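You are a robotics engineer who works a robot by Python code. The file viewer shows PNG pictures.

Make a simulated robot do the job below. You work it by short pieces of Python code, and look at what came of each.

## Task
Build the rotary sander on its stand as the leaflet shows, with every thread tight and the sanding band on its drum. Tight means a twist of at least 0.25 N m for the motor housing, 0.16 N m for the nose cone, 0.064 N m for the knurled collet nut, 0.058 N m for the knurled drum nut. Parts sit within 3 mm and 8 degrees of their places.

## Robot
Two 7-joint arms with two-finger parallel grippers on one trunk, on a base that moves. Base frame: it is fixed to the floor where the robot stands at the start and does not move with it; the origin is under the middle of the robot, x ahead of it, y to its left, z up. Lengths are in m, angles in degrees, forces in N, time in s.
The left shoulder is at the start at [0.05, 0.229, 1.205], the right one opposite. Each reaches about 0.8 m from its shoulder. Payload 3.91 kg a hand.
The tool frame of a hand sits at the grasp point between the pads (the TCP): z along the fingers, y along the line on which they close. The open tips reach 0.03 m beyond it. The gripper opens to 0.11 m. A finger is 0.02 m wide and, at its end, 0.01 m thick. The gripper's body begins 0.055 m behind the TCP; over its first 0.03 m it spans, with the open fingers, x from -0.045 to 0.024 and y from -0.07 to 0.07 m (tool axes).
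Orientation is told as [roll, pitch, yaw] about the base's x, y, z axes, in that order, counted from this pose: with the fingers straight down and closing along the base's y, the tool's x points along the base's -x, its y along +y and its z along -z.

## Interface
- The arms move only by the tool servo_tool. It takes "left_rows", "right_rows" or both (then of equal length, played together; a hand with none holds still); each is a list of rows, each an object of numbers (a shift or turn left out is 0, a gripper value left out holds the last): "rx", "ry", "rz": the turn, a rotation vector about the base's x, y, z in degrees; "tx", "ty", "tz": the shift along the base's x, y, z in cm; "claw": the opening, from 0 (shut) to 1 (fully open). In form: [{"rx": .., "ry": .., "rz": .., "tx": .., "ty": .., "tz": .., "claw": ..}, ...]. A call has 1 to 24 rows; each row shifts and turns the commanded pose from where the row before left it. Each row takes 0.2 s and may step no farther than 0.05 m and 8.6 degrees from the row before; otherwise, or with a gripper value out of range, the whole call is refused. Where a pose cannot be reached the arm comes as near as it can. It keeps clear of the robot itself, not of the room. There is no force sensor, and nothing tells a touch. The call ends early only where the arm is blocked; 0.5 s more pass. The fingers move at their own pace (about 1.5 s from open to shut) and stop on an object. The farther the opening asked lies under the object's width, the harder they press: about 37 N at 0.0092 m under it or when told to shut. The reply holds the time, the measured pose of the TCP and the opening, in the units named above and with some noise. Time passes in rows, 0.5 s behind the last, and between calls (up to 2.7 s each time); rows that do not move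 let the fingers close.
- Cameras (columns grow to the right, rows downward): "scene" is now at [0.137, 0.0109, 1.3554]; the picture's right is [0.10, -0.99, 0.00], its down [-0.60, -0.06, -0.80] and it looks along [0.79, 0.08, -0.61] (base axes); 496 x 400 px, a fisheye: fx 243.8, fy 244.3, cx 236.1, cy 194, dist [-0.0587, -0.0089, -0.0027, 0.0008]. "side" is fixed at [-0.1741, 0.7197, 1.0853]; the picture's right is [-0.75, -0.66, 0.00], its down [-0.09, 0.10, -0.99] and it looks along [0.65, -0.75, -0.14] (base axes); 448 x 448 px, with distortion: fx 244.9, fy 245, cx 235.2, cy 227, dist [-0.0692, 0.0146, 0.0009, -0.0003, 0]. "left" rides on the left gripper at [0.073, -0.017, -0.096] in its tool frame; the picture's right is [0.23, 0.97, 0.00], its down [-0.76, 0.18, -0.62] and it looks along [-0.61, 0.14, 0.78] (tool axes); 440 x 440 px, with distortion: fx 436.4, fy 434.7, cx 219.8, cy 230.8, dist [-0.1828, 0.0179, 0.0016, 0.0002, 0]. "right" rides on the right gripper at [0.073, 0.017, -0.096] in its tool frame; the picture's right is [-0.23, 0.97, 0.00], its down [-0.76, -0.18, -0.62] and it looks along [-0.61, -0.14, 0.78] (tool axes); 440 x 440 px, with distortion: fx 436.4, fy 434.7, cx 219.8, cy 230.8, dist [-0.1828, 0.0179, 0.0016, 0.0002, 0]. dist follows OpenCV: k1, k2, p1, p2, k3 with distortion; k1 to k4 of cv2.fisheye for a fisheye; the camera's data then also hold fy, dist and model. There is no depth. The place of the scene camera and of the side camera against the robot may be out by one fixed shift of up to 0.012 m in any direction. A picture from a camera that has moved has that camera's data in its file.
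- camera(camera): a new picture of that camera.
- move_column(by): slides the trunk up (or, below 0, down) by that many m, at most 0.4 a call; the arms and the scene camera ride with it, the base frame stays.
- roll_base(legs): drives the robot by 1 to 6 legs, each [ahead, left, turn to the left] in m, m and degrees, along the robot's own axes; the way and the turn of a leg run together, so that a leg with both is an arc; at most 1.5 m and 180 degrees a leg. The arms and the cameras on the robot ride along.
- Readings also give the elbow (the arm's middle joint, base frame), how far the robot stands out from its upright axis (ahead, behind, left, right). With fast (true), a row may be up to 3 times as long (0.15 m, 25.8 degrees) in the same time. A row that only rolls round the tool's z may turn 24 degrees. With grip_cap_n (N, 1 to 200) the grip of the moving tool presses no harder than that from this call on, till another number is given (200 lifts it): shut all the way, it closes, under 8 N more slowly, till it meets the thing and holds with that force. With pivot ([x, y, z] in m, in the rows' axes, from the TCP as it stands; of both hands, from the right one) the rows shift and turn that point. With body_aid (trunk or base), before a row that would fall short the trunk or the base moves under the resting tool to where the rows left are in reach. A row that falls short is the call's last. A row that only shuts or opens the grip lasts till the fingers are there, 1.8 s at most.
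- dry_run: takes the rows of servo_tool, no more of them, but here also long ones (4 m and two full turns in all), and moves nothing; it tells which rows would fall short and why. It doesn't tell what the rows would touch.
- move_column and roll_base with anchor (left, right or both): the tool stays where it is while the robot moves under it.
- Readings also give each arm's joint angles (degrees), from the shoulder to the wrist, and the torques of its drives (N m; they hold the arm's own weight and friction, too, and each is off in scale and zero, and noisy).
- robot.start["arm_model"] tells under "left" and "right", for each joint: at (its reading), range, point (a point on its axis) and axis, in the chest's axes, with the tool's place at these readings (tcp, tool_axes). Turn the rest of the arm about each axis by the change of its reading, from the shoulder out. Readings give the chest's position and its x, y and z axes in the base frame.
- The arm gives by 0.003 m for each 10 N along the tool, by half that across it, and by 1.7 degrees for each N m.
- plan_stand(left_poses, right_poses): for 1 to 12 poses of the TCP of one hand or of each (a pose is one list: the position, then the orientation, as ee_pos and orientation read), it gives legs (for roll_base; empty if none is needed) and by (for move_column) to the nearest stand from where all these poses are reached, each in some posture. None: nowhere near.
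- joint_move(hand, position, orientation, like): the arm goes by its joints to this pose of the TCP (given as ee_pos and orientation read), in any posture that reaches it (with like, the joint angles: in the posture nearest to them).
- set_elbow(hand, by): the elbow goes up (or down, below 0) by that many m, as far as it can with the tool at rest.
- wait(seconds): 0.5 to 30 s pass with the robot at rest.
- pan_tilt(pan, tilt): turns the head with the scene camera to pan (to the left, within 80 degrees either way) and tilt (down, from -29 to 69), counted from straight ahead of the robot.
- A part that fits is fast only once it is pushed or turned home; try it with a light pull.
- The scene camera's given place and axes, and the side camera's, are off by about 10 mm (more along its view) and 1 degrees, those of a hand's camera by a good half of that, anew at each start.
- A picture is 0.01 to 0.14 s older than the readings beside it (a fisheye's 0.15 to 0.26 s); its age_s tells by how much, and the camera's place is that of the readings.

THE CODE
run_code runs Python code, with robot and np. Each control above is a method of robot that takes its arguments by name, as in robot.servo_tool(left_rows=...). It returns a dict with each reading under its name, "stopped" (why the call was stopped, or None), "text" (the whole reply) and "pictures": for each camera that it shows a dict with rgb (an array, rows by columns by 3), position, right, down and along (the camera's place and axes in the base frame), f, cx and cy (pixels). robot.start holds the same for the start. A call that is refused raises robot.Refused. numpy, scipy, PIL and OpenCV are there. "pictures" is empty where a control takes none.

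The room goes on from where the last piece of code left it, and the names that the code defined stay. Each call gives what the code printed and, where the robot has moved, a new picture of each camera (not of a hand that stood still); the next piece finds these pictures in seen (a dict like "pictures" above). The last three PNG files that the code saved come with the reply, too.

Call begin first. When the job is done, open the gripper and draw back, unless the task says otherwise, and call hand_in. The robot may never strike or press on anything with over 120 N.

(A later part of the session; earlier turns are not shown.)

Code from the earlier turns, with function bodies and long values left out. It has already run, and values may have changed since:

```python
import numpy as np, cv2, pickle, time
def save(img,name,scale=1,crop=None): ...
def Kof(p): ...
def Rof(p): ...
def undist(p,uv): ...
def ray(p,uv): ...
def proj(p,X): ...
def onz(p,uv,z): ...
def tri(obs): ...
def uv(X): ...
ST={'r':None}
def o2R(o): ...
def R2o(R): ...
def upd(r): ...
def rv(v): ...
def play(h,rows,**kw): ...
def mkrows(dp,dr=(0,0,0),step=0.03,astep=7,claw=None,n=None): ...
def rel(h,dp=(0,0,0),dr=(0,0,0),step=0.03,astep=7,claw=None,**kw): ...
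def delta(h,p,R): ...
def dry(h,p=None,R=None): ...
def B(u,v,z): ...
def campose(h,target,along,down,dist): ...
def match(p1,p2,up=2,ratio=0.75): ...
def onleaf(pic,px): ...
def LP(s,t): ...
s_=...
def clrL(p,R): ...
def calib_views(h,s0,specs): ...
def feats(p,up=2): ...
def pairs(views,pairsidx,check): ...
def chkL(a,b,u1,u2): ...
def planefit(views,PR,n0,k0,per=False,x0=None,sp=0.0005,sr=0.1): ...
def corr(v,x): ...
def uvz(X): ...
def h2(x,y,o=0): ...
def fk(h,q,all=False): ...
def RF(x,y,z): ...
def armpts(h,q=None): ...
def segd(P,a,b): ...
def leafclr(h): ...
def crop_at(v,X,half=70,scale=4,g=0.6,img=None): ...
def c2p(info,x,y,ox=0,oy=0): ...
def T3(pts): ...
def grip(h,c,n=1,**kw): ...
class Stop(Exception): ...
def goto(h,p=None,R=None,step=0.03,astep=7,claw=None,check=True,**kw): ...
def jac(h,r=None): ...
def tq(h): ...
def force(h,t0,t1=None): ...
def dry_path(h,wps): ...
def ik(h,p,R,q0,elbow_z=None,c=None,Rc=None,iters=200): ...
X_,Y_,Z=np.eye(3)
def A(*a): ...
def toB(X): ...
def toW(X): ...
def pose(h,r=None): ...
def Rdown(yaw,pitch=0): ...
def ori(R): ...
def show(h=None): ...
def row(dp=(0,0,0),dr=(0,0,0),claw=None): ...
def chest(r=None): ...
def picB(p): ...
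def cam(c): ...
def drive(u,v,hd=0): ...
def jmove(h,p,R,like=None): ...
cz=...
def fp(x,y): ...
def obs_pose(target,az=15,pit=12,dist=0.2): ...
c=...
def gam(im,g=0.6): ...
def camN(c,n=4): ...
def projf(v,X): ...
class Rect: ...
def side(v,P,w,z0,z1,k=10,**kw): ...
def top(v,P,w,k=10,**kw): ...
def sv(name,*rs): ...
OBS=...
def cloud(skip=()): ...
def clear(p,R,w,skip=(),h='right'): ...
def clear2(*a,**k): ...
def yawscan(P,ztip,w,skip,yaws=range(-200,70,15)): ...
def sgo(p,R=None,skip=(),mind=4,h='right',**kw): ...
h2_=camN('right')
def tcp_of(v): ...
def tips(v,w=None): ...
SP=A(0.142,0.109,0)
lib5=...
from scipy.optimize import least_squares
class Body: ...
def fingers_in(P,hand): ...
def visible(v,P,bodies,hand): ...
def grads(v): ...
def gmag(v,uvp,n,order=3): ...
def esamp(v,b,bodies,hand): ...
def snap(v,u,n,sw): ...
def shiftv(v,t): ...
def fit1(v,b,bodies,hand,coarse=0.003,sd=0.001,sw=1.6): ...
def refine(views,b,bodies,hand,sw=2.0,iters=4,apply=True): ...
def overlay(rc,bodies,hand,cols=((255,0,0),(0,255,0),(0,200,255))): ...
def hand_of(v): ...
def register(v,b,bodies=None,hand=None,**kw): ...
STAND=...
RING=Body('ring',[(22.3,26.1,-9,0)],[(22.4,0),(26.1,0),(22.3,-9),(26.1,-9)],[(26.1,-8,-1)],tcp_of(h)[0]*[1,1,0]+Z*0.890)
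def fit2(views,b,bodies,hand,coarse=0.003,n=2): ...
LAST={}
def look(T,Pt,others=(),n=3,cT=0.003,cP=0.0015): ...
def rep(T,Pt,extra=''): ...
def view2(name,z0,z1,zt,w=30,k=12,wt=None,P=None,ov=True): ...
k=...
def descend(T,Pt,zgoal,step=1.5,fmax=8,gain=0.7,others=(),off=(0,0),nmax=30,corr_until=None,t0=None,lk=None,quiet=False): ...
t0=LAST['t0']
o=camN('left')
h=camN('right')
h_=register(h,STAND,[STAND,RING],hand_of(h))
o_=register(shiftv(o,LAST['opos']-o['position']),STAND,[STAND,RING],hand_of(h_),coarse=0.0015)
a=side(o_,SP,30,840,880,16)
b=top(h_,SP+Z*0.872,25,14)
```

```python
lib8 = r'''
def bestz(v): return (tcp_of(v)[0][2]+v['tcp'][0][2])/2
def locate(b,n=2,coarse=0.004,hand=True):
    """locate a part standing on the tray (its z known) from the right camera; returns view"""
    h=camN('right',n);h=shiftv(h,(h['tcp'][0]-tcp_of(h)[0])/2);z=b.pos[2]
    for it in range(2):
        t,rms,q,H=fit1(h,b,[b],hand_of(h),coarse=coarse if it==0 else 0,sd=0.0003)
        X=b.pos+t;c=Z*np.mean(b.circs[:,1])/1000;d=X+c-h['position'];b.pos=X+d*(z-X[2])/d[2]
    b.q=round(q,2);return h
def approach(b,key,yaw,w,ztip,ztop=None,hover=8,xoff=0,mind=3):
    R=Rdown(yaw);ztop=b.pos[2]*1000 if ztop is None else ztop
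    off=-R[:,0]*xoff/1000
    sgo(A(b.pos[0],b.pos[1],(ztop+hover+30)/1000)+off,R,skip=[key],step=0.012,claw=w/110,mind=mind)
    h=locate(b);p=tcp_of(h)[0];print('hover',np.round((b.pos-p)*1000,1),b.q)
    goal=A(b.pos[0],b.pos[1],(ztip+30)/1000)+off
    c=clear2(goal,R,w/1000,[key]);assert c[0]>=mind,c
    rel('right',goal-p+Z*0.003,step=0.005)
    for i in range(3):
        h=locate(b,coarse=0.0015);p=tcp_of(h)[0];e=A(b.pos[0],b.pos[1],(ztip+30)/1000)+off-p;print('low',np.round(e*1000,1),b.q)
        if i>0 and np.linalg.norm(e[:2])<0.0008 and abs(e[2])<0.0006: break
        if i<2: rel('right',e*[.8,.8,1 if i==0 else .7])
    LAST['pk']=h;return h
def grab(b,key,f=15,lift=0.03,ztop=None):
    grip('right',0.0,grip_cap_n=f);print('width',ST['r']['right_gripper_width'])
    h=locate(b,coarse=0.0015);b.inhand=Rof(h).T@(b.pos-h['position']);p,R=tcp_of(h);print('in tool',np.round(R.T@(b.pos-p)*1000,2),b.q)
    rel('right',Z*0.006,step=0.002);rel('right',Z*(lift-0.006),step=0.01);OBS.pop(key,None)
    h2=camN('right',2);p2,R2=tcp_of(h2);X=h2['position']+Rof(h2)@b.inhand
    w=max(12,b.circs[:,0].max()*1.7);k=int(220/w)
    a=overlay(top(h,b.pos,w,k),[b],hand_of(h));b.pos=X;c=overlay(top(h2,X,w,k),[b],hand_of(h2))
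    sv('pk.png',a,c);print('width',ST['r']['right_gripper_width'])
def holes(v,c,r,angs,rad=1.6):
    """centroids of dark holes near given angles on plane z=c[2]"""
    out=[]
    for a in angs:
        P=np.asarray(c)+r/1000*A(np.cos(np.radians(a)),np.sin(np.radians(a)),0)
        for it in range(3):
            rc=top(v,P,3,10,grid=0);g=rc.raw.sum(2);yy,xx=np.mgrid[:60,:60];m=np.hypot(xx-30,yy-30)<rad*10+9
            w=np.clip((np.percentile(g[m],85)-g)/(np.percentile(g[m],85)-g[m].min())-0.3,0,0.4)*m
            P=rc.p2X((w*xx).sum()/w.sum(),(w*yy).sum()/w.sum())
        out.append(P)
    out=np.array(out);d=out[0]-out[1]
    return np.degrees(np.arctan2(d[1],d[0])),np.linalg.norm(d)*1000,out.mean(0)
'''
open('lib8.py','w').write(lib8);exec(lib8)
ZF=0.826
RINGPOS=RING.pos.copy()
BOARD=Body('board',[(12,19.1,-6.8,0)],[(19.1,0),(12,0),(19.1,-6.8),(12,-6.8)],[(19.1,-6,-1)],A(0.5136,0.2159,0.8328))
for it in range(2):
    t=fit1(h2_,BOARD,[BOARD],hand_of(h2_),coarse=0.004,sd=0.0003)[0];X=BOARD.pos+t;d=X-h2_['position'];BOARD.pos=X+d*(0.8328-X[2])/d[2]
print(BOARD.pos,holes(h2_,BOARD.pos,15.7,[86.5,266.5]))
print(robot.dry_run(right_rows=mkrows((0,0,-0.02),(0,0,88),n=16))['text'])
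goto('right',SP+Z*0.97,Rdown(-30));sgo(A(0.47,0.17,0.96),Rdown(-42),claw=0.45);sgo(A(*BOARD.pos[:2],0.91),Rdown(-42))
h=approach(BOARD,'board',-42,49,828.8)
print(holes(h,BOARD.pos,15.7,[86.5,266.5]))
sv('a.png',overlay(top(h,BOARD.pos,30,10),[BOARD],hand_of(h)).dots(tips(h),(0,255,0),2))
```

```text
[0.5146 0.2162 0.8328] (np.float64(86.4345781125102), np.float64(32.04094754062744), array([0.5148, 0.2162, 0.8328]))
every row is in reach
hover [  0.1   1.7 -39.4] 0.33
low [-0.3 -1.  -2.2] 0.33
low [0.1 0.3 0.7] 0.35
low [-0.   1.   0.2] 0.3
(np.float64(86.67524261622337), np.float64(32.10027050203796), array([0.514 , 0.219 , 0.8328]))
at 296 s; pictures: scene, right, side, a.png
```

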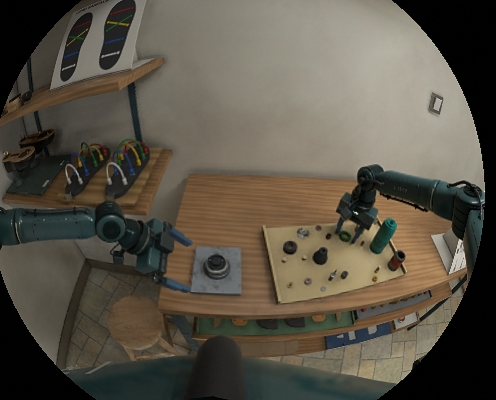

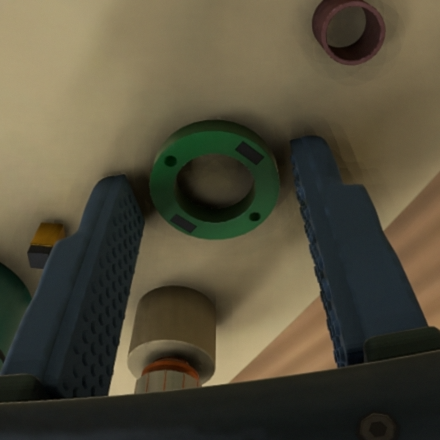

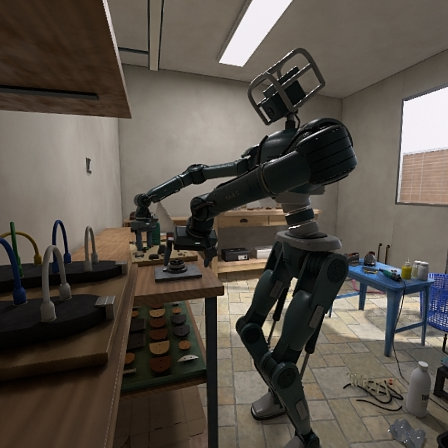

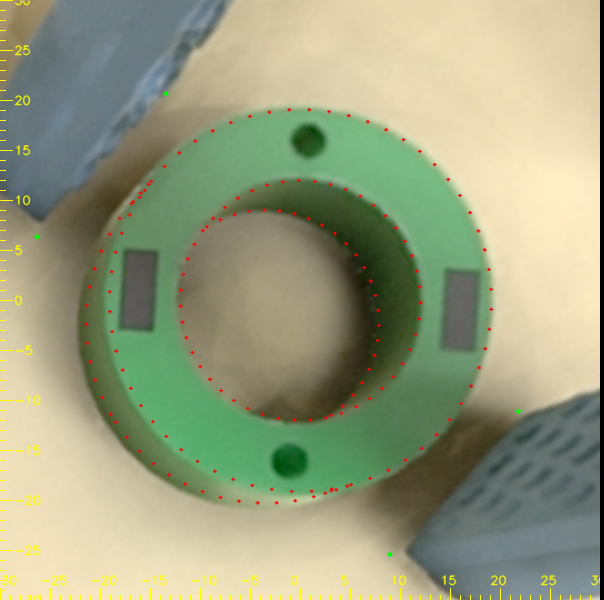

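```python
rel('right',A(0,0.0007,0.002))
BOARD=Body('board',[(12,19.1,-8.2,0)],[(19.1,0),(12,0),(19.1,-8),(12.8,-8.2)],[(19.1,-6,-1)],A(*BOARD.pos[:2],0.8343))
grab(BOARD,'board',15)
yaw0=ori(pose('right')[1])[2];hang=holes(cam('right'),BOARD.pos,15.8,[86.5,266.5]);print(yaw0,hang)
YAW=yaw0+180.3-hang[0];print(YAW)
sgo(A(0.49,0.19,0.94));sgo(A(0.25,0.12,0.96),Rdown(10));goto('right',SP+Z*0.95,Rdown(YAW));goto('right',SP+Z*0.918,Rdown(YAW),step=0.012);show('right')
STAND=Body('stand',STAND.segs+[(22,26.1,848.5,857.6)],[(21.7,863.2),(20,863.5),(11.4,867.2),(9.95,867.7),(24.5,843),(33.16,841.64)],[(21.7,858.5,862),(33.2,835,840)],SP)
BOARD.inhand0=BOARD.inhand
look(STAND,BOARD,cT=0.004,cP=0.003);rep(STAND,BOARD)
view2('a.png',845,900,864,30,12,36)
```

```text
width 0.0372
in tool [ 1.35 -0.34 26.29] 0.59
width 0.0372
-42.0 (np.float64(86.85812520430093), np.float64(31.783467263179833), array([0.5146, 0.2168, 0.8638]))
51.44187479569908
right [142.2 110.5 917.7] [ 0.   0.  51.5] w 0.0372 q [  89    6 -108   81  -88   72 -155] el [0.42 0.02 1.2 ]
d=(+4.21,-2.09) z=892.42 res=0.48 q=[0.41, 0.49] regq=0.26,0.41 slip=[-0.15  0.85]
at 306 s; pictures: scene, right, side, pk.png, a.png
```

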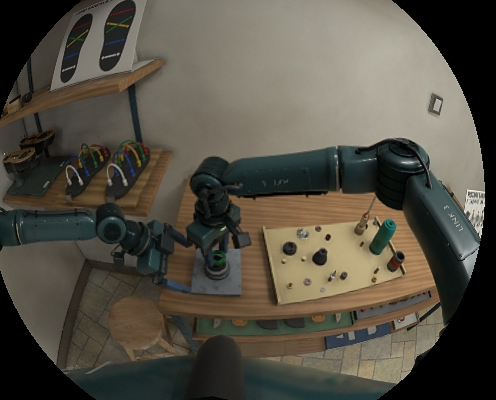

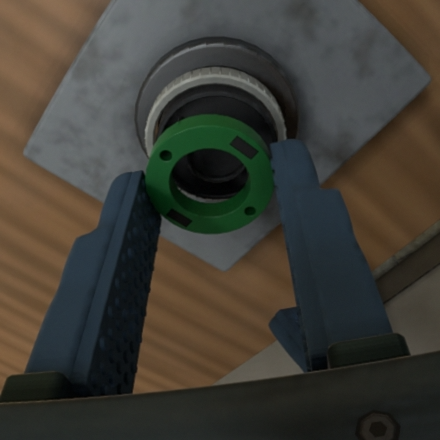

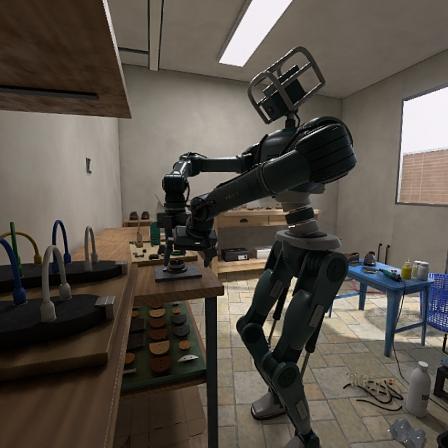

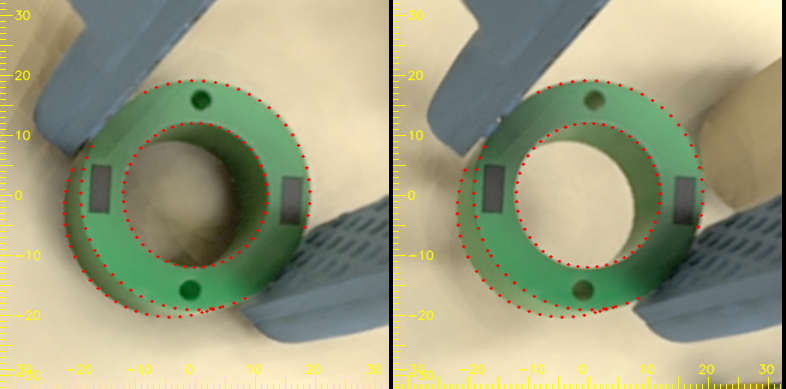

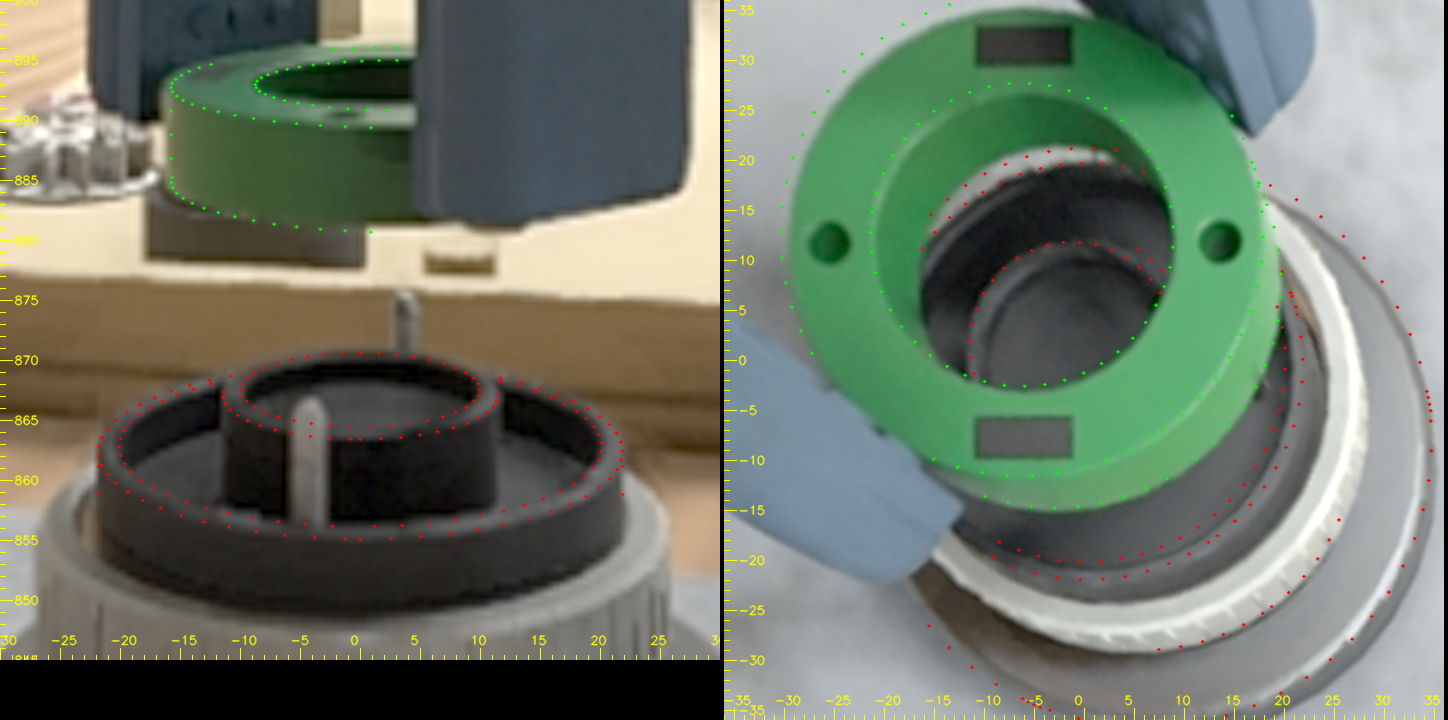

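```python
lib9 = r'''
if not hasattr(Body,'samples0'): Body.samples0=Body.samples
def _samples(s,v,dens=0.8):
    P,T,I=s.samples0(v,dens) if len(s.circs)+len(s.sils) else (np.zeros((0,3)),np.zeros((0,3)),np.zeros(0,int))
    for a,b in getattr(s,'lines',[]):
        a=np.array(a,float);b=np.array(b,float);L=np.linalg.norm(b-a);n=int(max(4,min(60,L/1.0)));t=np.linspace(0.06,0.94,n)[:,None]
        P=np.vstack([P,(a+(b-a)*t)/1000]);T=np.vstack([T,np.tile((b-a)/L,(n,1))]);I=np.r_[I,[999]*n]
    for c,sub in getattr(s,'subs',[]):
        sub.pos=s.pos+np.array(c)/1000;p,t,i=sub.samples(v,dens);P=np.vstack([P,p+np.array(c)/1000]);T=np.vstack([T,t]);I=np.r_[I,[998]*len(i)]
    return P,T,I
Body.samples=_samples
def rectlines(hx,hy,z,ang=0,c=(0,0)):
    C=np.array([[-hx,-hy,0],[hx,-hy,0],[hx,hy,0],[-hx,hy,0]])@rv(Z*ang).T+[c[0],c[1],z];return [(C[i],C[(i+1)%4]) for i in range(4)]
'''
open('lib9.py','w').write(lib9);exec(lib9)
def fitplate(views,x0,hands):
    x=np.array(x0,float)
    for it,sw in enumerate((5,3,2,1.5)):
        def mk(x):
            b=Body('pl',[],[],[],SP);b.lines=rectlines(x[0],x[1],x[2],x[3],x[4:6]);return b
        obs=[]
        for v,hd in zip(views,hands):
            P,T,I=mk(x).samples(v);m=visible(v,P+SP,[STAND],hd);u=projf(v,P[m]+SP);t=projf(v,P[m]+SP+T[m]*1e-4)-u;t/=np.linalg.norm(t,axis=1)[:,None];n=np.c_[-t[:,1],t[:,0]]
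            d,w=snap(v,u,n,sw);obs.append((v,m,u+n*d[:,None],n,np.sqrt(w)))
        def f(y):
            P=mk(y).samples(views[0])[0] if False else None
            out=[]
            for v,m,u,n,w in obs:
                b=mk(y);P=b.samples(v)[0][m];out.append(((projf(v,P+SP)-u)*n).sum(1)*w)
            return np.concatenate(out)
        s=least_squares(f,x,loss='cauchy',f_scale=0.4,diff_step=None,x_scale=1,method='trf');x=s.x
    return x,np.sqrt(np.mean(s.fun**2))
x,e=fitplate([h_,o_],[59,68,834,0.3,0,0],[hand_of(h_)]*2);print(x,e)
pl=Body('pl',[],[],[],SP);pl.lines=rectlines(x[0],x[1],x[2],x[3],x[4:6])
a=top(h_,SP+Z*x[2]/1000,80,5).dots(pl.samples(h_)[0]+SP);b=side(o_,SP,100,780,870,5).dots(pl.samples(o_)[0]+SP)
sv('a.png',a,b)
```

```text
[ 59.273   67.2714 834.1709   0.1623  -1.3382  -0.6875] 0.22004646935955527
at 306 s; pictures: a.png
```

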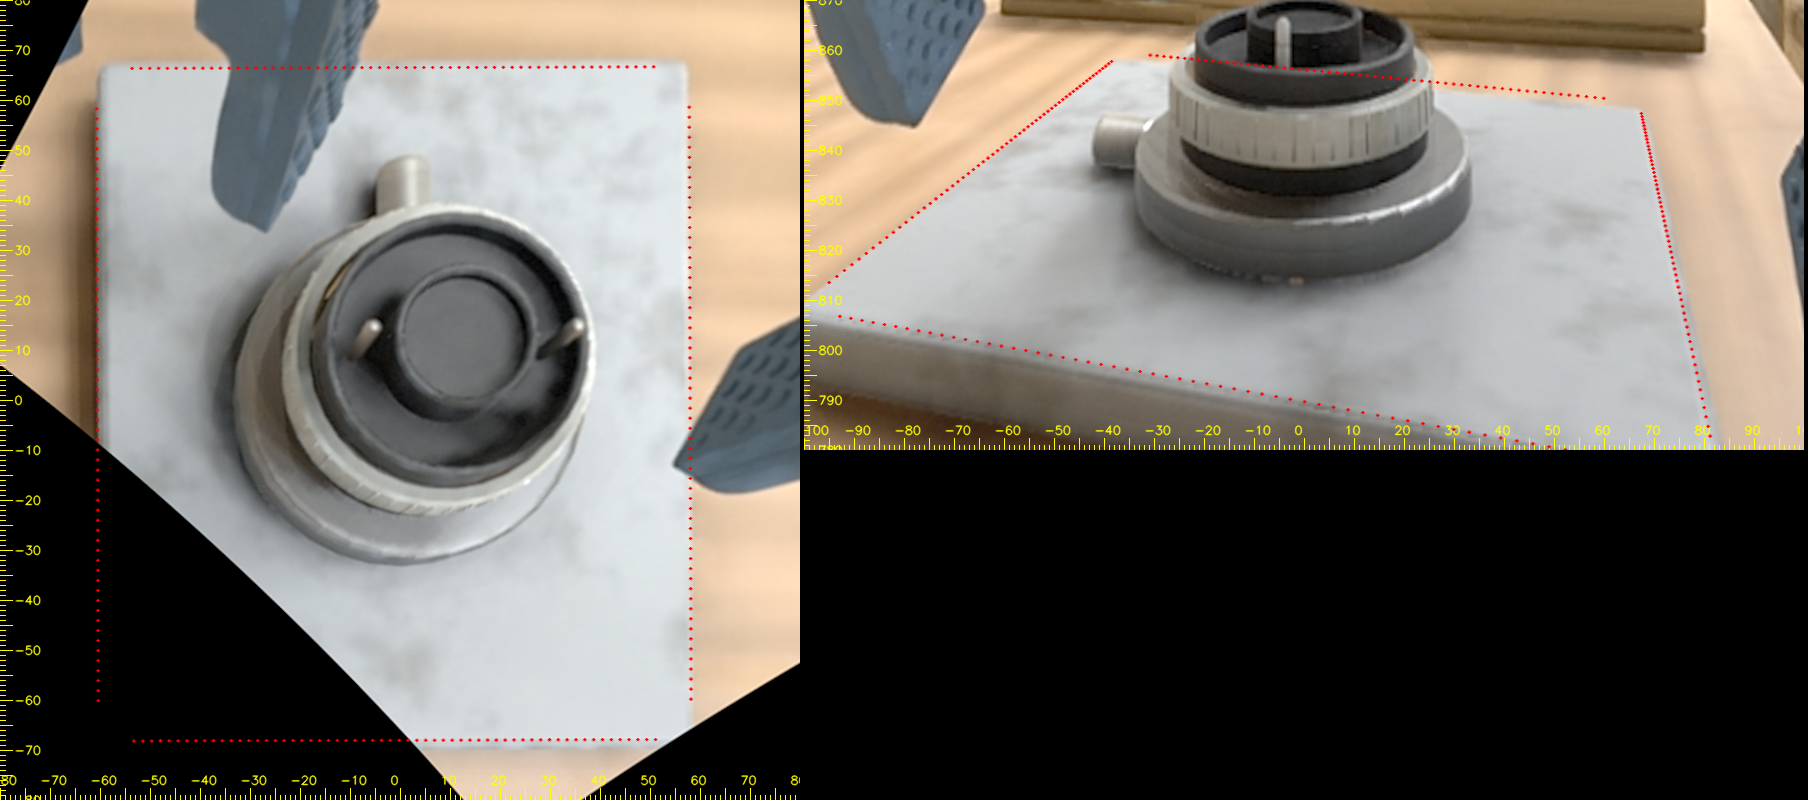

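```python
x,e=fitplate([h_],[59.8,68.5,832,0.2,0,0],[hand_of(h_)]);print(x,e)
o_c=h_['position']-SP;print(o_c)
# slide along the rays until the plate's centre lies on the axis
cz=o_c[2]*1000-x[2];s_=-(x[4]*o_c[0]+x[5]*o_c[1])/(o_c[0]**2+o_c[1]**2)/1000
k=1/(1+s_) ;print('scale',k,'rest',np.array(x[4:6])-(o_c[:2]*1000)*(1-1/k))
PL=dict(hx=x[0]*k,hy=x[1]*k,z=o_c[2]*1000-cz*k,ang=x[3]);print(PL)
```

```text
Traceback (most recent call last):
  File "code61", line 2, in <module>
    x,e=fitplate([h_],[59.8,68.5,832,0.2,0,0],[hand_of(h_)]);print(x,e)
        ~~~~~~~~^^^^^^^^^^^^^^^^^^^^^^^^^^^^^^^^^^^^^^^^^^^^
  File "code60", line 32, in fitplate
    s=least_squares(f,x,loss='cauchy',f_scale=0.4,diff_step=None,x_scale=1,method='trf');x=s.x
  File "code60", line 30, in f
    b=mk(y);P=b.samples(v)[0][m];out.append(((projf(v,P+SP)-u)*n).sum(1)*w)
              ~~~~~~~~~~~~~~~^^^
IndexError: boolean index did not match indexed array along axis 0; size of axis is 220 but size of corresponding boolean axis is 240
at 306 s; pictures: none, as the robot has not moved
```

```python
lib9=lib9.replace("n=int(max(4,min(60,L/1.0)))","n=50 if L>40 else 8");open('lib9.py','w').write(lib9);exec(lib9)
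x,e=fitplate([h_],[59.8,68.5,832,0.2,0,0],[hand_of(h_)]);print(x,e)
o_c=(h_['position']-SP)*1000;c=x[4:6]
k=-(o_c[:2]@(c-o_c[:2]))/((c-o_c[:2])@(c-o_c[:2]));print(k,'rest',o_c[:2]+k*(c-o_c[:2]))
PL=dict(hx=x[0]*k,hy=x[1]*k,z=o_c[2]+k*(x[2]-o_c[2]),ang=x[3]);print(PL)
RG=Body('rg',[],[(26.0,0),(22.15,0),(25.8,-9.15)],[(26.2,-8,-1)])
rc_=(RINGPOS*0+A(0.1415,0.1096,0.8577)-SP)*1000
def mkstand(forhand,extra_segs=(),circs=None,sils=None):
    b=Body('stand',[(0,33.3,833,842),(0,24.5,842,848.5),(0,21.7,847,859),(19.7,21.7,859,863),(0,11.5,859,866),(10,11.5,866,867.5),(22,26.1,848.5,857.6)]+list(extra_segs),
      circs if circs is not None else [(21.7,863.2),(20,863.5),(11.4,867.2),(9.95,867.7),(33.16,841.64)],sils if sils is not None else [(21.7,858.5,862),(33.2,835,840)],SP)
    b.subs=[(rc_,RG)]
    if forhand: b.lines=rectlines(PL['hx'],PL['hy'],PL['z'],PL['ang'])
    return b
STAND=mkstand(True)
_s1=Body.samples
def _s2(s,v,dens=0.8):
    P,T,I=_s1(s,v,dens)
    if v['name']=='left' and getattr(s,'handlines',True): m=I!=999;return P[m],T[m],I[m]
    return P,T,I
Body.samples=_s2
BOARD.inhand=BOARD.inhand0
look(STAND,BOARD,cT=0.004,cP=0.003);rep(STAND,BOARD,LAST['h']['reg'])
view2('a.png',845,900,864,30,12,60)
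```

```text
Traceback (most recent call last):
  File "code62", line 3, in <module>
    x,e=fitplate([h_],[59.8,68.5,832,0.2,0,0],[hand_of(h_)]);print(x,e)
        ~~~~~~~~^^^^^^^^^^^^^^^^^^^^^^^^^^^^^^^^^^^^^^^^^^^^
  File "code60", line 32, in fitplate
    s=least_squares(f,x,loss='cauchy',f_scale=0.4,diff_step=None,x_scale=1,method='trf');x=s.x
  File "code60", line 30, in f
    b=mk(y);P=b.samples(v)[0][m];out.append(((projf(v,P+SP)-u)*n).sum(1)*w)
              ~~~~~~~~~~~~~~~^^^
IndexError: boolean index did not match indexed array along axis 0; size of axis is 32 but size of corresponding boolean axis is 200
at 306 s; pictures: none, as the robot has not moved
```

```python
def fitplate(v,x0,hd):
    x=np.array(x0,float)
    def mk(y):
        b=Body('pl',[],[],[],SP);b.lines=rectlines(y[0],y[1],833,y[2],y[3:5]);return b
    for sw in(5,3,2,1.5):
        P,T,I=mk(x).samples(v);m=visible(v,P+SP,[STAND],hd);u=projf(v,P[m]+SP);t=projf(v,P[m]+SP+T[m]*1e-4)-u;t/=np.linalg.norm(t,axis=1)[:,None];n=np.c_[-t[:,1],t[:,0]]
        d,w=snap(v,u,n,sw);u=u+n*d[:,None]
        s=least_squares(lambda y:np.r_[((projf(v,mk(y).samples(v)[0][m]+SP)-u)*n).sum(1)*np.sqrt(w),(y-x0)*0.01],x,loss='cauchy',f_scale=0.4,bounds=(np.array(x0)-4,np.array(x0)+4));x=s.x
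    return np.r_[x[:2],833,x[2:]],np.sqrt(np.mean(s.fun**2))
x,e=fitplate(h_,[59.8,68.3,0.2,-0.7,0],hand_of(h_));print(x,e)
o_c=(h_['position']-SP)*1000;c=x[4:6]
k=-(o_c[:2]@(c-o_c[:2]))/((c-o_c[:2])@(c-o_c[:2]));print(k,'rest',o_c[:2]+k*(c-o_c[:2]))
PL=dict(hx=x[0]*k,hy=x[1]*k,z=o_c[2]+k*(x[2]-o_c[2]),ang=x[3]);print(PL)
RG=Body('rg',[],[(26.0,0),(22.15,0),(25.8,-9.15)],[(26.2,-8,-1)])
rc_=(A(0.1415,0.1096,0.8577)-SP)*1000
def mkstand(forhand,extra_segs=(),circs=None,sils=None):
    b=Body('stand',[(0,33.3,833,842),(0,24.5,842,848.5),(0,21.7,847,859),(19.7,21.7,859,863),(0,11.5,859,866),(10,11.5,866,867.5),(22,26.1,848.5,857.6)]+list(extra_segs),
      circs if circs is not None else [(21.7,863.2),(20,863.5),(11.4,867.2),(9.95,867.7),(33.16,841.64)],sils if sils is not None else [(21.7,858.5,862),(33.2,835,840)],SP)
    b.subs=[(rc_,RG)]
    if forhand: b.lines=rectlines(PL['hx'],PL['hy'],PL['z'],PL['ang'])
    return b
STAND=mkstand(True)
_s1=Body.samples
def _s2(s,v,dens=0.8):
    P,T,I=_s1(s,v,dens)
    if v['name']=='left' and getattr(s,'handlines',True): m=I!=999;return P[m],T[m],I[m]
    return P,T,I
Body.samples=_s2
BOARD.inhand=BOARD.inhand0
look(STAND,BOARD,cT=0.004,cP=0.003);rep(STAND,BOARD,LAST['h']['reg'])
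view2('a.png',845,900,864,30,12,60)
```

```text
[ 59.6693  68.3822 833.       0.3547  -0.9367   0.1291] 0.15819831257226896
1.0080915776695216 rest [-0.5249  0.5339]
{'hx': np.float64(60.152111024673275), 'hy': np.float64(68.93555300354919), 'z': np.float64(831.6767843533415), 'ang': np.float64(0.35467372278984016)}
d=(+3.41,-1.72) z=892.87 res=0.1 q=[0.34, 0.5] regq=0.23,0.37 slip=[0.15 0.5 ] (array([-0.79, -0.13,  0.82]), 0.41, 0.23)
at 306 s; pictures: a.png
```

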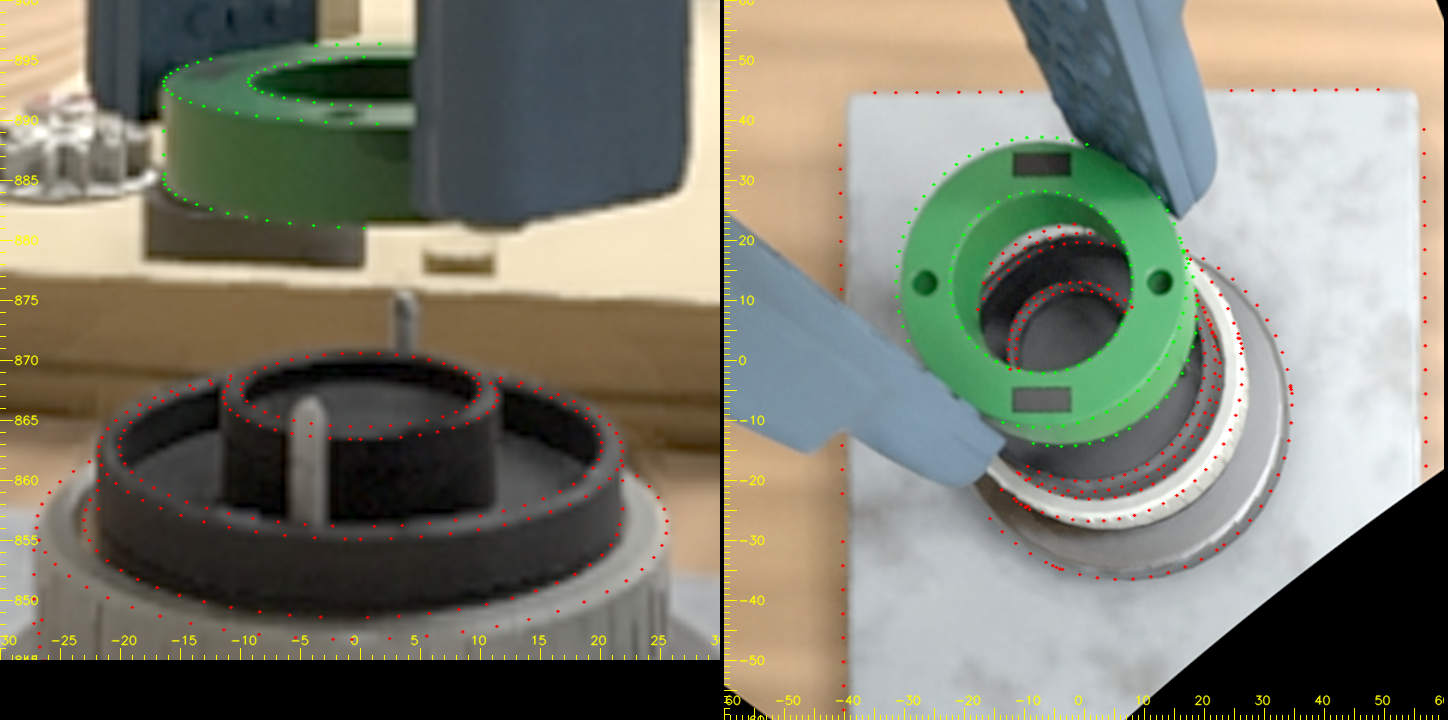

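```python
PL=dict(hx=58.8,hy=68.35,z=833,ang=0.3);STAND=mkstand(True)
BOARD.inhand=BOARD.inhand0
look(STAND,BOARD,cT=0.004,cP=0.003);rep(STAND,BOARD,LAST['h']['reg'])
sv('a.png',overlay(top(LAST['h'],SP+Z*0.864,58,11),LAST['bodies'],LAST['hd']))
```

```text
d=(+3.13,-1.89) z=892.90 res=0.06 q=[0.52, 0.5] regq=0.28,0.37 slip=[0.07 0.17] (array([-0.72,  0.45, -0.32]), 0.34, 0.28)
at 306 s; pictures: a.png
```

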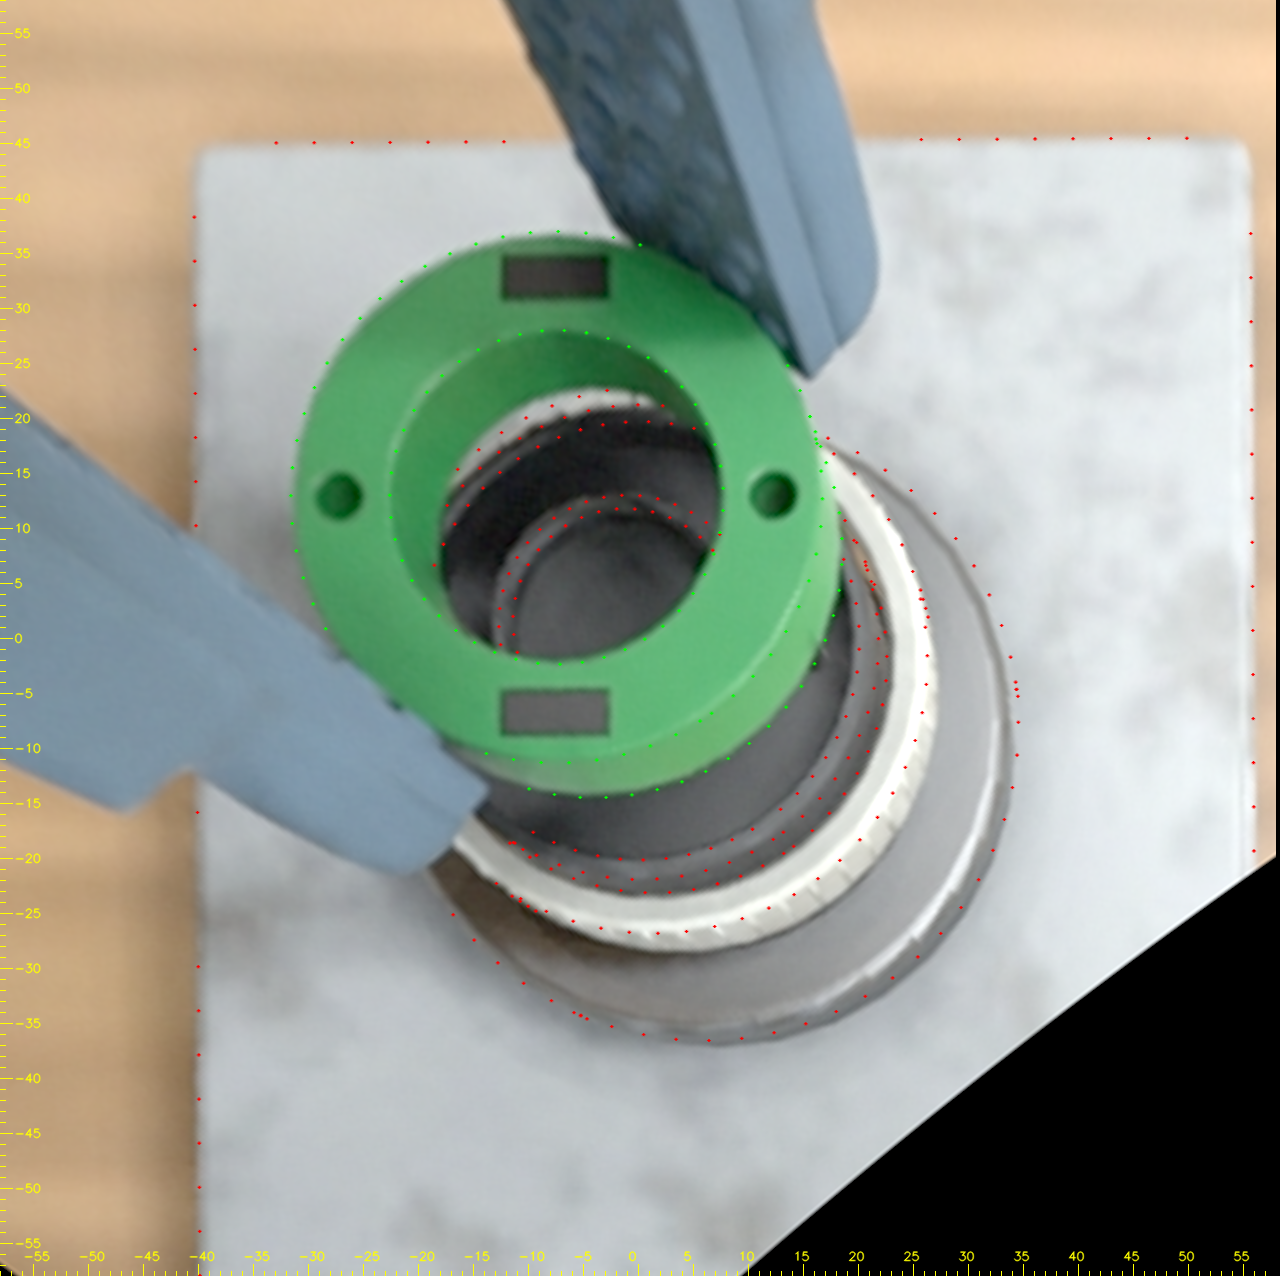

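```python
lib5=lib5.replace("d,w=snap(v,u,n,sw if it<2 else sw*0.75)","d,w=snap(v,u,n,sw if it<2 else sw*0.75);w=w*np.where(I==999,getattr(b,'lw',0.08),1)")
open('lib5.py','w').write(lib5)
exec(lib5[lib5.index('def fit1'):])
def center(T,Pt,z,others=(),n=4,tol=0.3,off=(0,0),lk=None):
    lk=lk or (lambda c:look(T,Pt,others,n=2,cT=c,cP=0.001))
    for i in range(n):
        e=A(T.pos[0]+off[0]/1000,T.pos[1]+off[1]/1000,z/1000)-Pt.pos
        if i>0 and np.linalg.norm(e[:2])<tol/1000 and abs(e[2])<0.0015: break
        if i>0: e=e*[.8,.8,0.5]
        rel('right',e,step=0.004);lk(0.003 if i==0 else 0.002);rep(T,Pt)
BOARD.inhand=None
look(STAND,BOARD,cT=0.002,cP=0.001);rep(STAND,BOARD)
refine([LAST['h'],LAST['o']],BOARD,LAST['bodies'],LAST['hd'],sw=1.5,iters=2)
center(STAND,BOARD,884)
print(holes(LAST['h'],BOARD.pos,15.8,[180.3,0.3]))
view2('a.png',850,895,864,27,14,36)
```

```text
d=(+3.27,-1.85) z=892.87 res=0.06 q=[0.52, 0.49] regq=0.21,0.37 slip=[0. 0.] 
board circs [[18.91, -0.07], [11.84, -0.02], [18.86, -7.92], [12.8, -8.2]] sils [[18.83, -6.0, -1.0]] q [np.float64(0.63), np.float64(0.66), np.float64(0.62), np.float64(0.0), np.float64(0.54)]
d=(+1.68,-0.18) z=882.81 res=0.09 q=[0.6, 0.55] regq=0.17,0.36 slip=[-0.01 -0.15] 
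d=(+0.07,+0.53) z=884.60 res=0.86 q=[0.6, 0.58] regq=0.16,0.38 slip=[ 0.38 -0.69] 
d=(+0.41,+0.71) z=884.78 res=0.47 q=[0.59, 0.55] regq=0.18,0.38 slip=[ 0.15 -0.52] 
d=(+1.35,+0.79) z=884.44 res=0.16 q=[0.57, 0.56] regq=0.21,0.37 slip=[0.06 0.04] 
(np.float64(-179.9118400312338), np.float64(30.90266445729853), array([0.1434, 0.11  , 0.8844]))
at 309 s; pictures: scene, right, side, a.png
```

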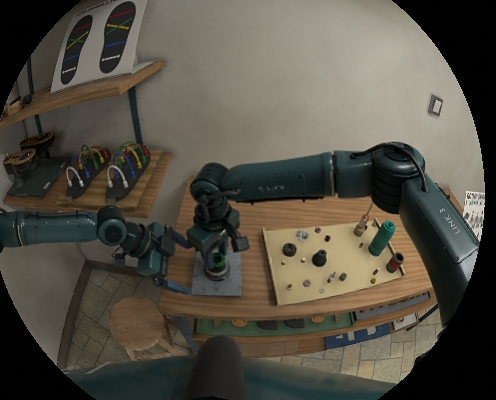

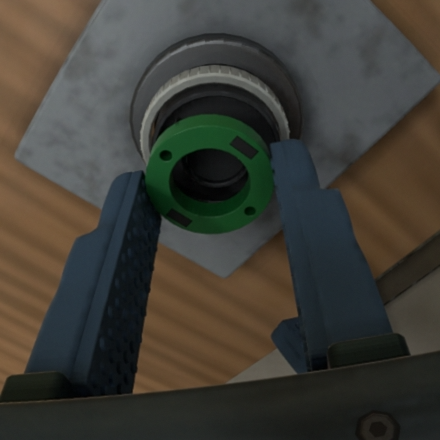

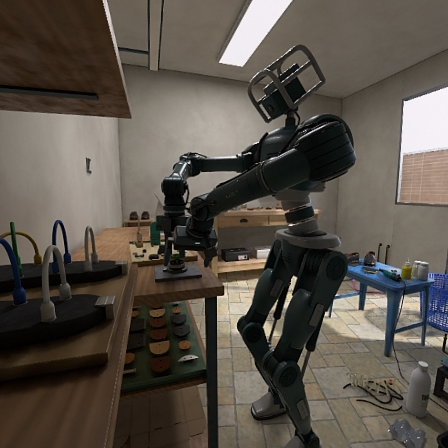

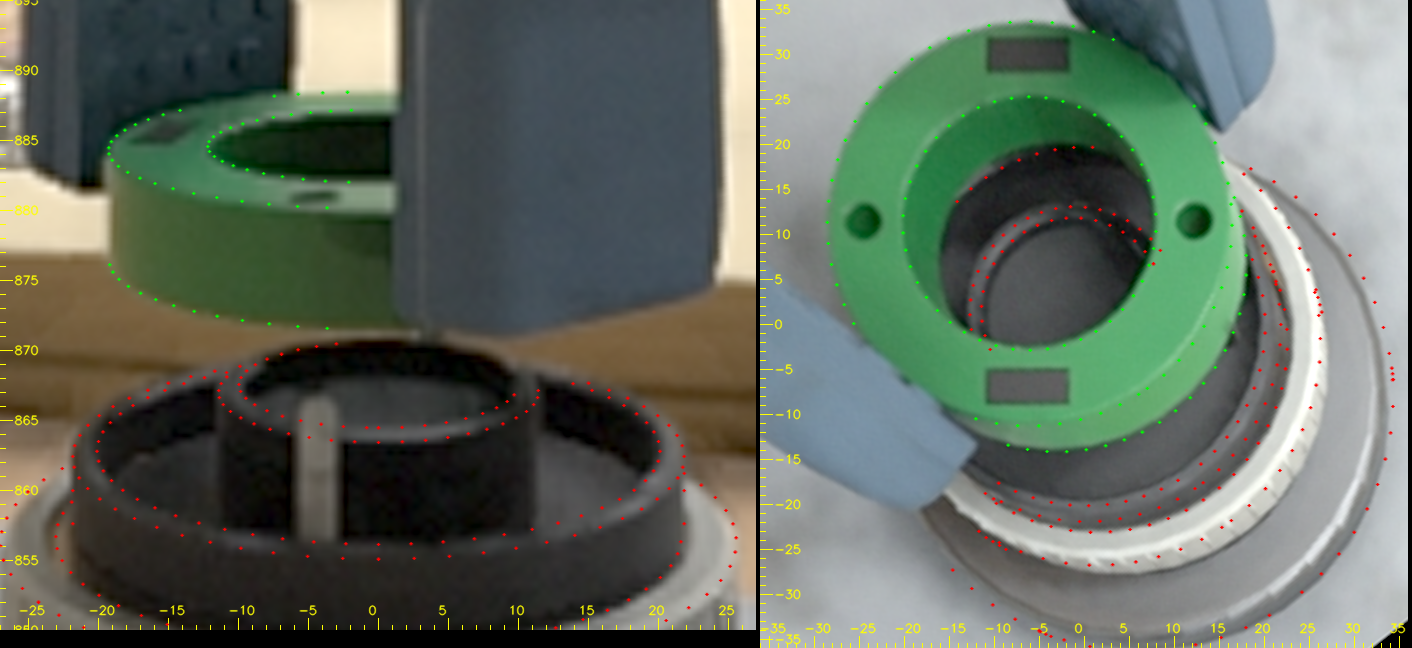

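```python
lib10 = r'''
from scipy.optimize import minimize
def gimg(v):
    if 'GI' not in v: v['GI']=cv2.GaussianBlur((255*(np.clip(np.asarray(v['rgb'],np.float32),0,255)/255)**0.6).astype(np.float32),(0,0),0.6)
    return v['GI']
_o=np.mgrid[-4:5,-4:5].reshape(2,-1).T[:,::-1].astype(np.float32)*0.85
def patches(v,U,sc,interp=cv2.INTER_LINEAR):
    m=(U[:,None,:]+_o[None]*sc[:,None,None]).astype(np.float32)
    p=cv2.remap(gimg(v),m[...,0],m[...,1],interp,borderMode=cv2.BORDER_REPLICATE)
    p=p-p.mean(1,keepdims=True);p=p.reshape(len(U),-1);n=np.linalg.norm(p,axis=1)
    return p/(n[:,None]+1e-6),n/np.sqrt(p.shape[1])
def vis_wide(v,P,own,occ,hand,m=0.0018):
    ok=visible(v,P,own,None);R=Rof(v)
    for d in(R[:,0],-R[:,0],R[:,1],-R[:,1]): ok&=visible(v,P+d*m,occ,hand)
    return ok
class Trk:
    def __init__(s,v,b,own=None,occ=(),hand=None,extra=None,lw=0.5):
        own=own or [b];P,T,I=b.samples(v,1.2);w=np.where(I==999,lw,1.0)
        if extra is not None: P=np.vstack([P,extra-b.pos]);w=np.r_[w,np.full(len(extra),lw)]
        m=vis_wide(v,P+b.pos,own,list(occ),hand);P=P[m];w=w[m]
        s.own=own;s.b=b;s.L=np.linalg.norm(P+b.pos-v['position'],axis=1)
        s.ref,c=patches(v,projf(v,P+b.pos),np.ones(len(P)),cv2.INTER_CUBIC);s.w=w*c**2/(c**2+4**2);s.P=P
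        k=s.w>0.08;s.ref,s.w,s.P,s.L=s.ref[k],s.w[k],s.P[k],s.L[k]
    def fit(s,v,occ=(),hand=None,coarse=0.003,sd=0.0012):
        """shift t of the body that fits view v"""
        X=s.P+s.b.pos;m=vis_wide(v,X,s.own,list(occ),hand);X=X[m];ref=s.ref[m];w=s.w[m]
        if len(X)<5: return np.zeros(3),0,0
        c=np.average(X,0,w);a=c-v['position'];L=np.linalg.norm(a);a/=L;e1=np.cross(a,Z);e1/=np.linalg.norm(e1);E=np.array([e1,np.cross(a,e1),a])
        sc=s.L[m]/np.linalg.norm(X-v['position'],axis=1)
        def score(y,ip=cv2.INTER_LINEAR):
            p,_=patches(v,projf(v,X+y@E/1000),sc,ip);n=(p*ref).sum(1);return (w*np.maximum(n,0)**3).sum()/w.sum()
        y=np.zeros(3)
        if coarse:
            g=np.arange(-coarse*1000,coarse*1000+1e-6,L/436*1000*1.0);S=np.array([[score(A(i,j,0)) for j in g] for i in g]);i,j=np.unravel_index(S.argmax(),S.shape);y=A(g[i],g[j],0)
        r=minimize(lambda y:-score(y,cv2.INTER_CUBIC)+0.002*(y[2]/1000/sd)**2,y,method='Nelder-Mead',options=dict(xatol=0.02,fatol=1e-4,initial_simplex=np.vstack([y,y+np.diag([.2,.2,.6])])))
        return r.x@E/1000,round(score(r.x,cv2.INTER_CUBIC),2),len(X)
    def reg(s,v,occ=(),hand=None,**kw):
        t,q,n=s.fit(v,occ,hand,**kw);v2=shiftv(v,-t);v2['reg']=(np.round(t*1000,2),n,q);return v2
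def plategrid():
    g=np.array([[x,y,833] for x in np.arange(-52,53,6.5) for y in np.arange(-62,63,6.5) if np.hypot(x,y)>40])/1000;return g+SP
'''
open('lib10.py','w').write(lib10);exec(lib10)
rel('right',Z*0.04,step=0.01);R=pose('right')[1]
o=camN('left',6);h=camN('right',6);BOARD.pos=h['position']+Rof(h)@BOARD.inhand
STAND.lw=0.5
h_=register(h,STAND,[STAND,BOARD],hand_of(h),coarse=0.004);STAND.lw=0.08;h_=register(h_,STAND,[STAND,BOARD],hand_of(h_),coarse=0);print(h_['position']-h['position'],h_['reg'])
o_=register(o,STAND,[STAND,BOARD],hand_of(h_),coarse=0.003);print(o_['reg'])
sv('a.png',overlay(top(h_,SP+Z*0.864,40,14),[STAND],None),overlay(side(o_,SP,28,835,880,12),[STAND],None))
```

```text
[ 0.0005 -0.0003 -0.0022] (array([ 0.05, -0.14,  0.42]), 0.39, 0.2)
(array([-0.31,  1.31,  0.17]), 0.34, 0.38)
at 310 s; pictures: scene, right, side, a.png
```

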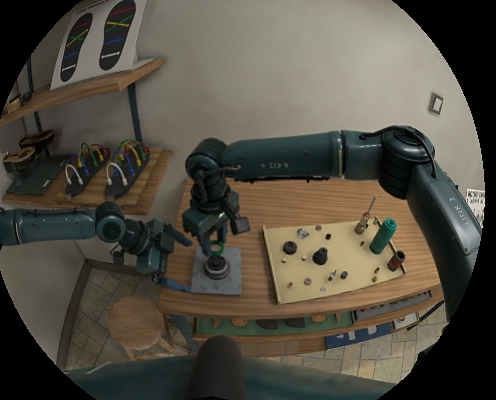

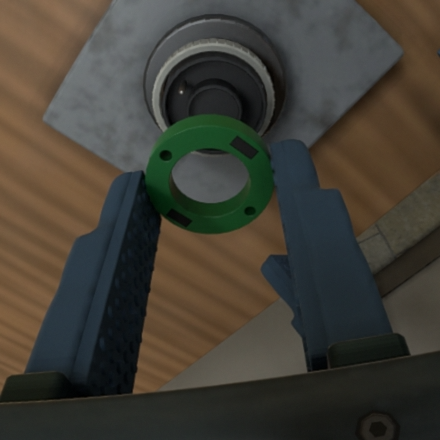

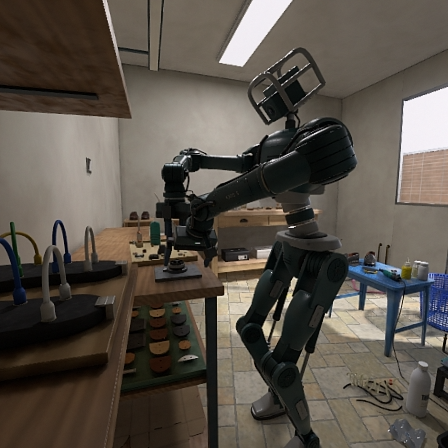

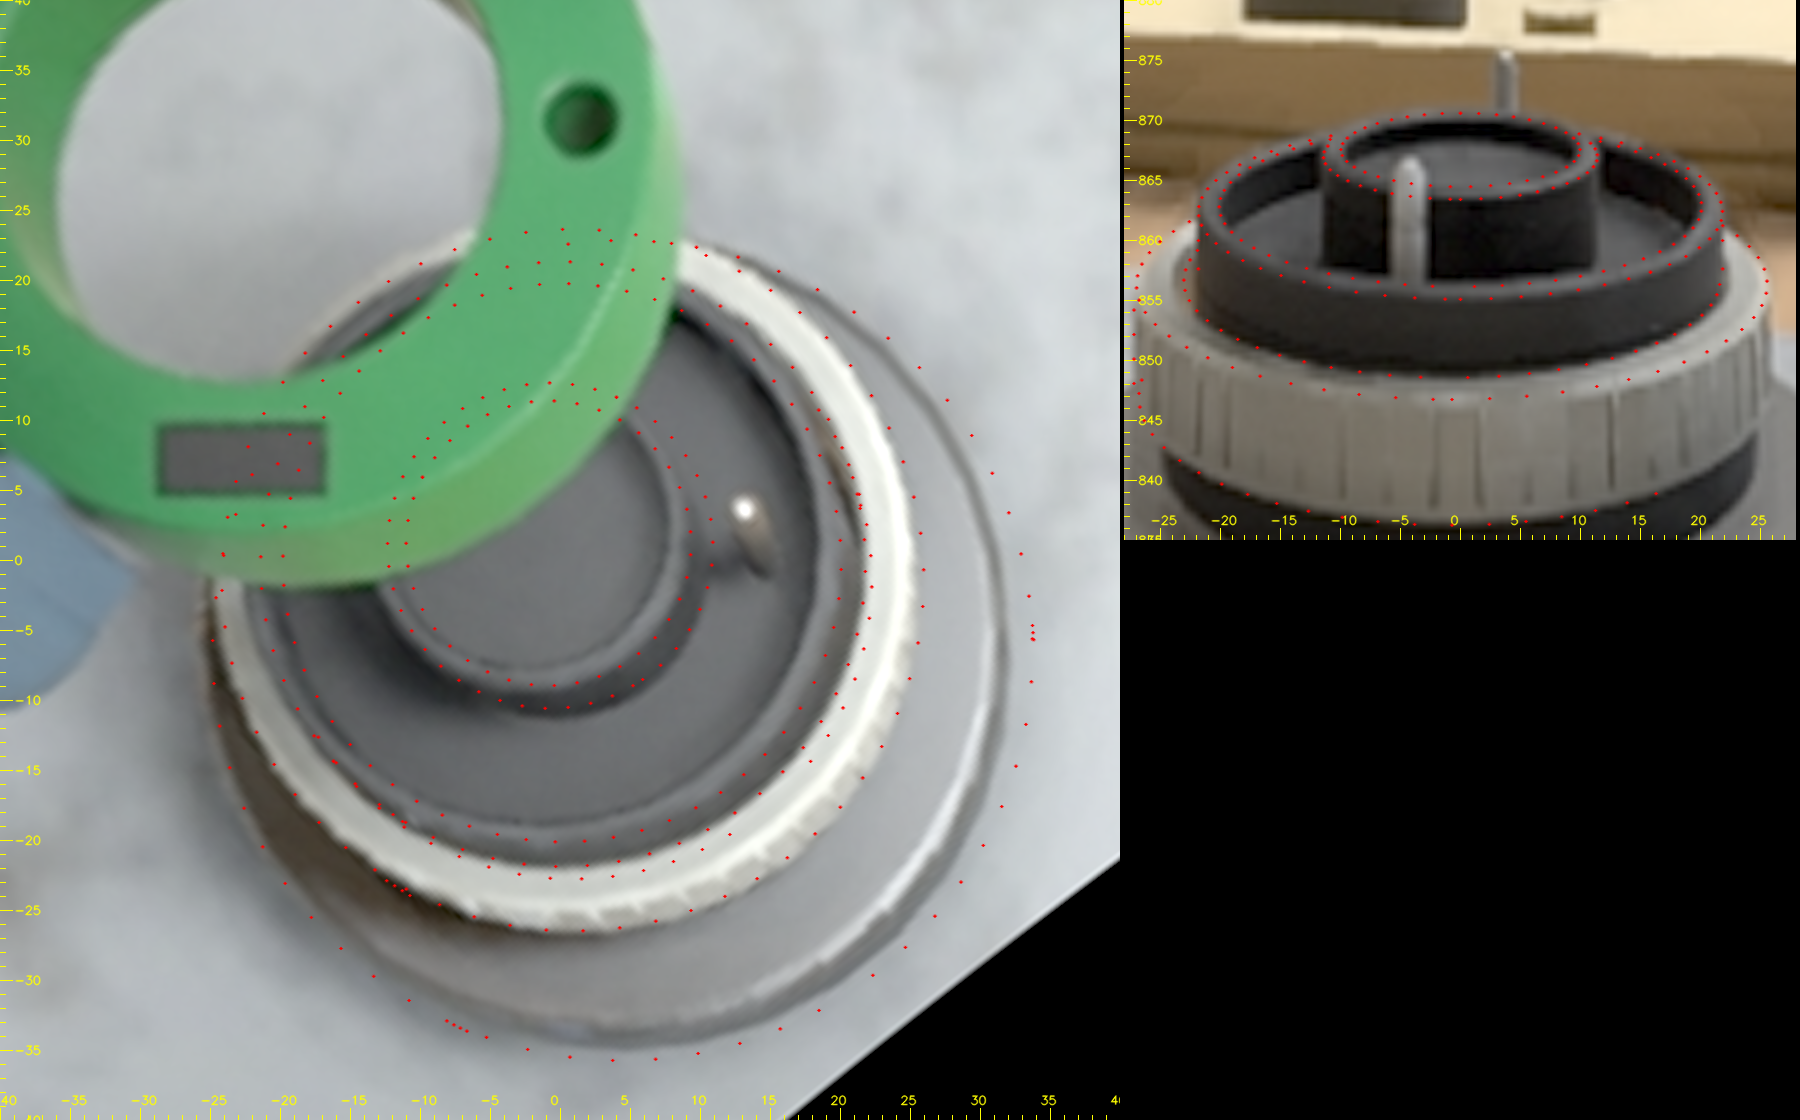

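```python
rel('right',-R[:,0]*0.018-Z*0.005,step=0.01)
h=camN('right',6);h=shiftv(h,(h['tcp'][0]-tcp_of(h)[0])/2);BOARD.pos=h['position']+Rof(h)@BOARD.inhand;HREF0=h
a=top(h,SP+Z*0.8635,30,14);b=top(h,SP+Z*0.833,80,5.25)
sv('a.png',a,b);print(h['position']-SP)
```

```text
[ 0.0239 -0.0445  1.0305]
at 311 s; pictures: scene, right, side, a.png
```

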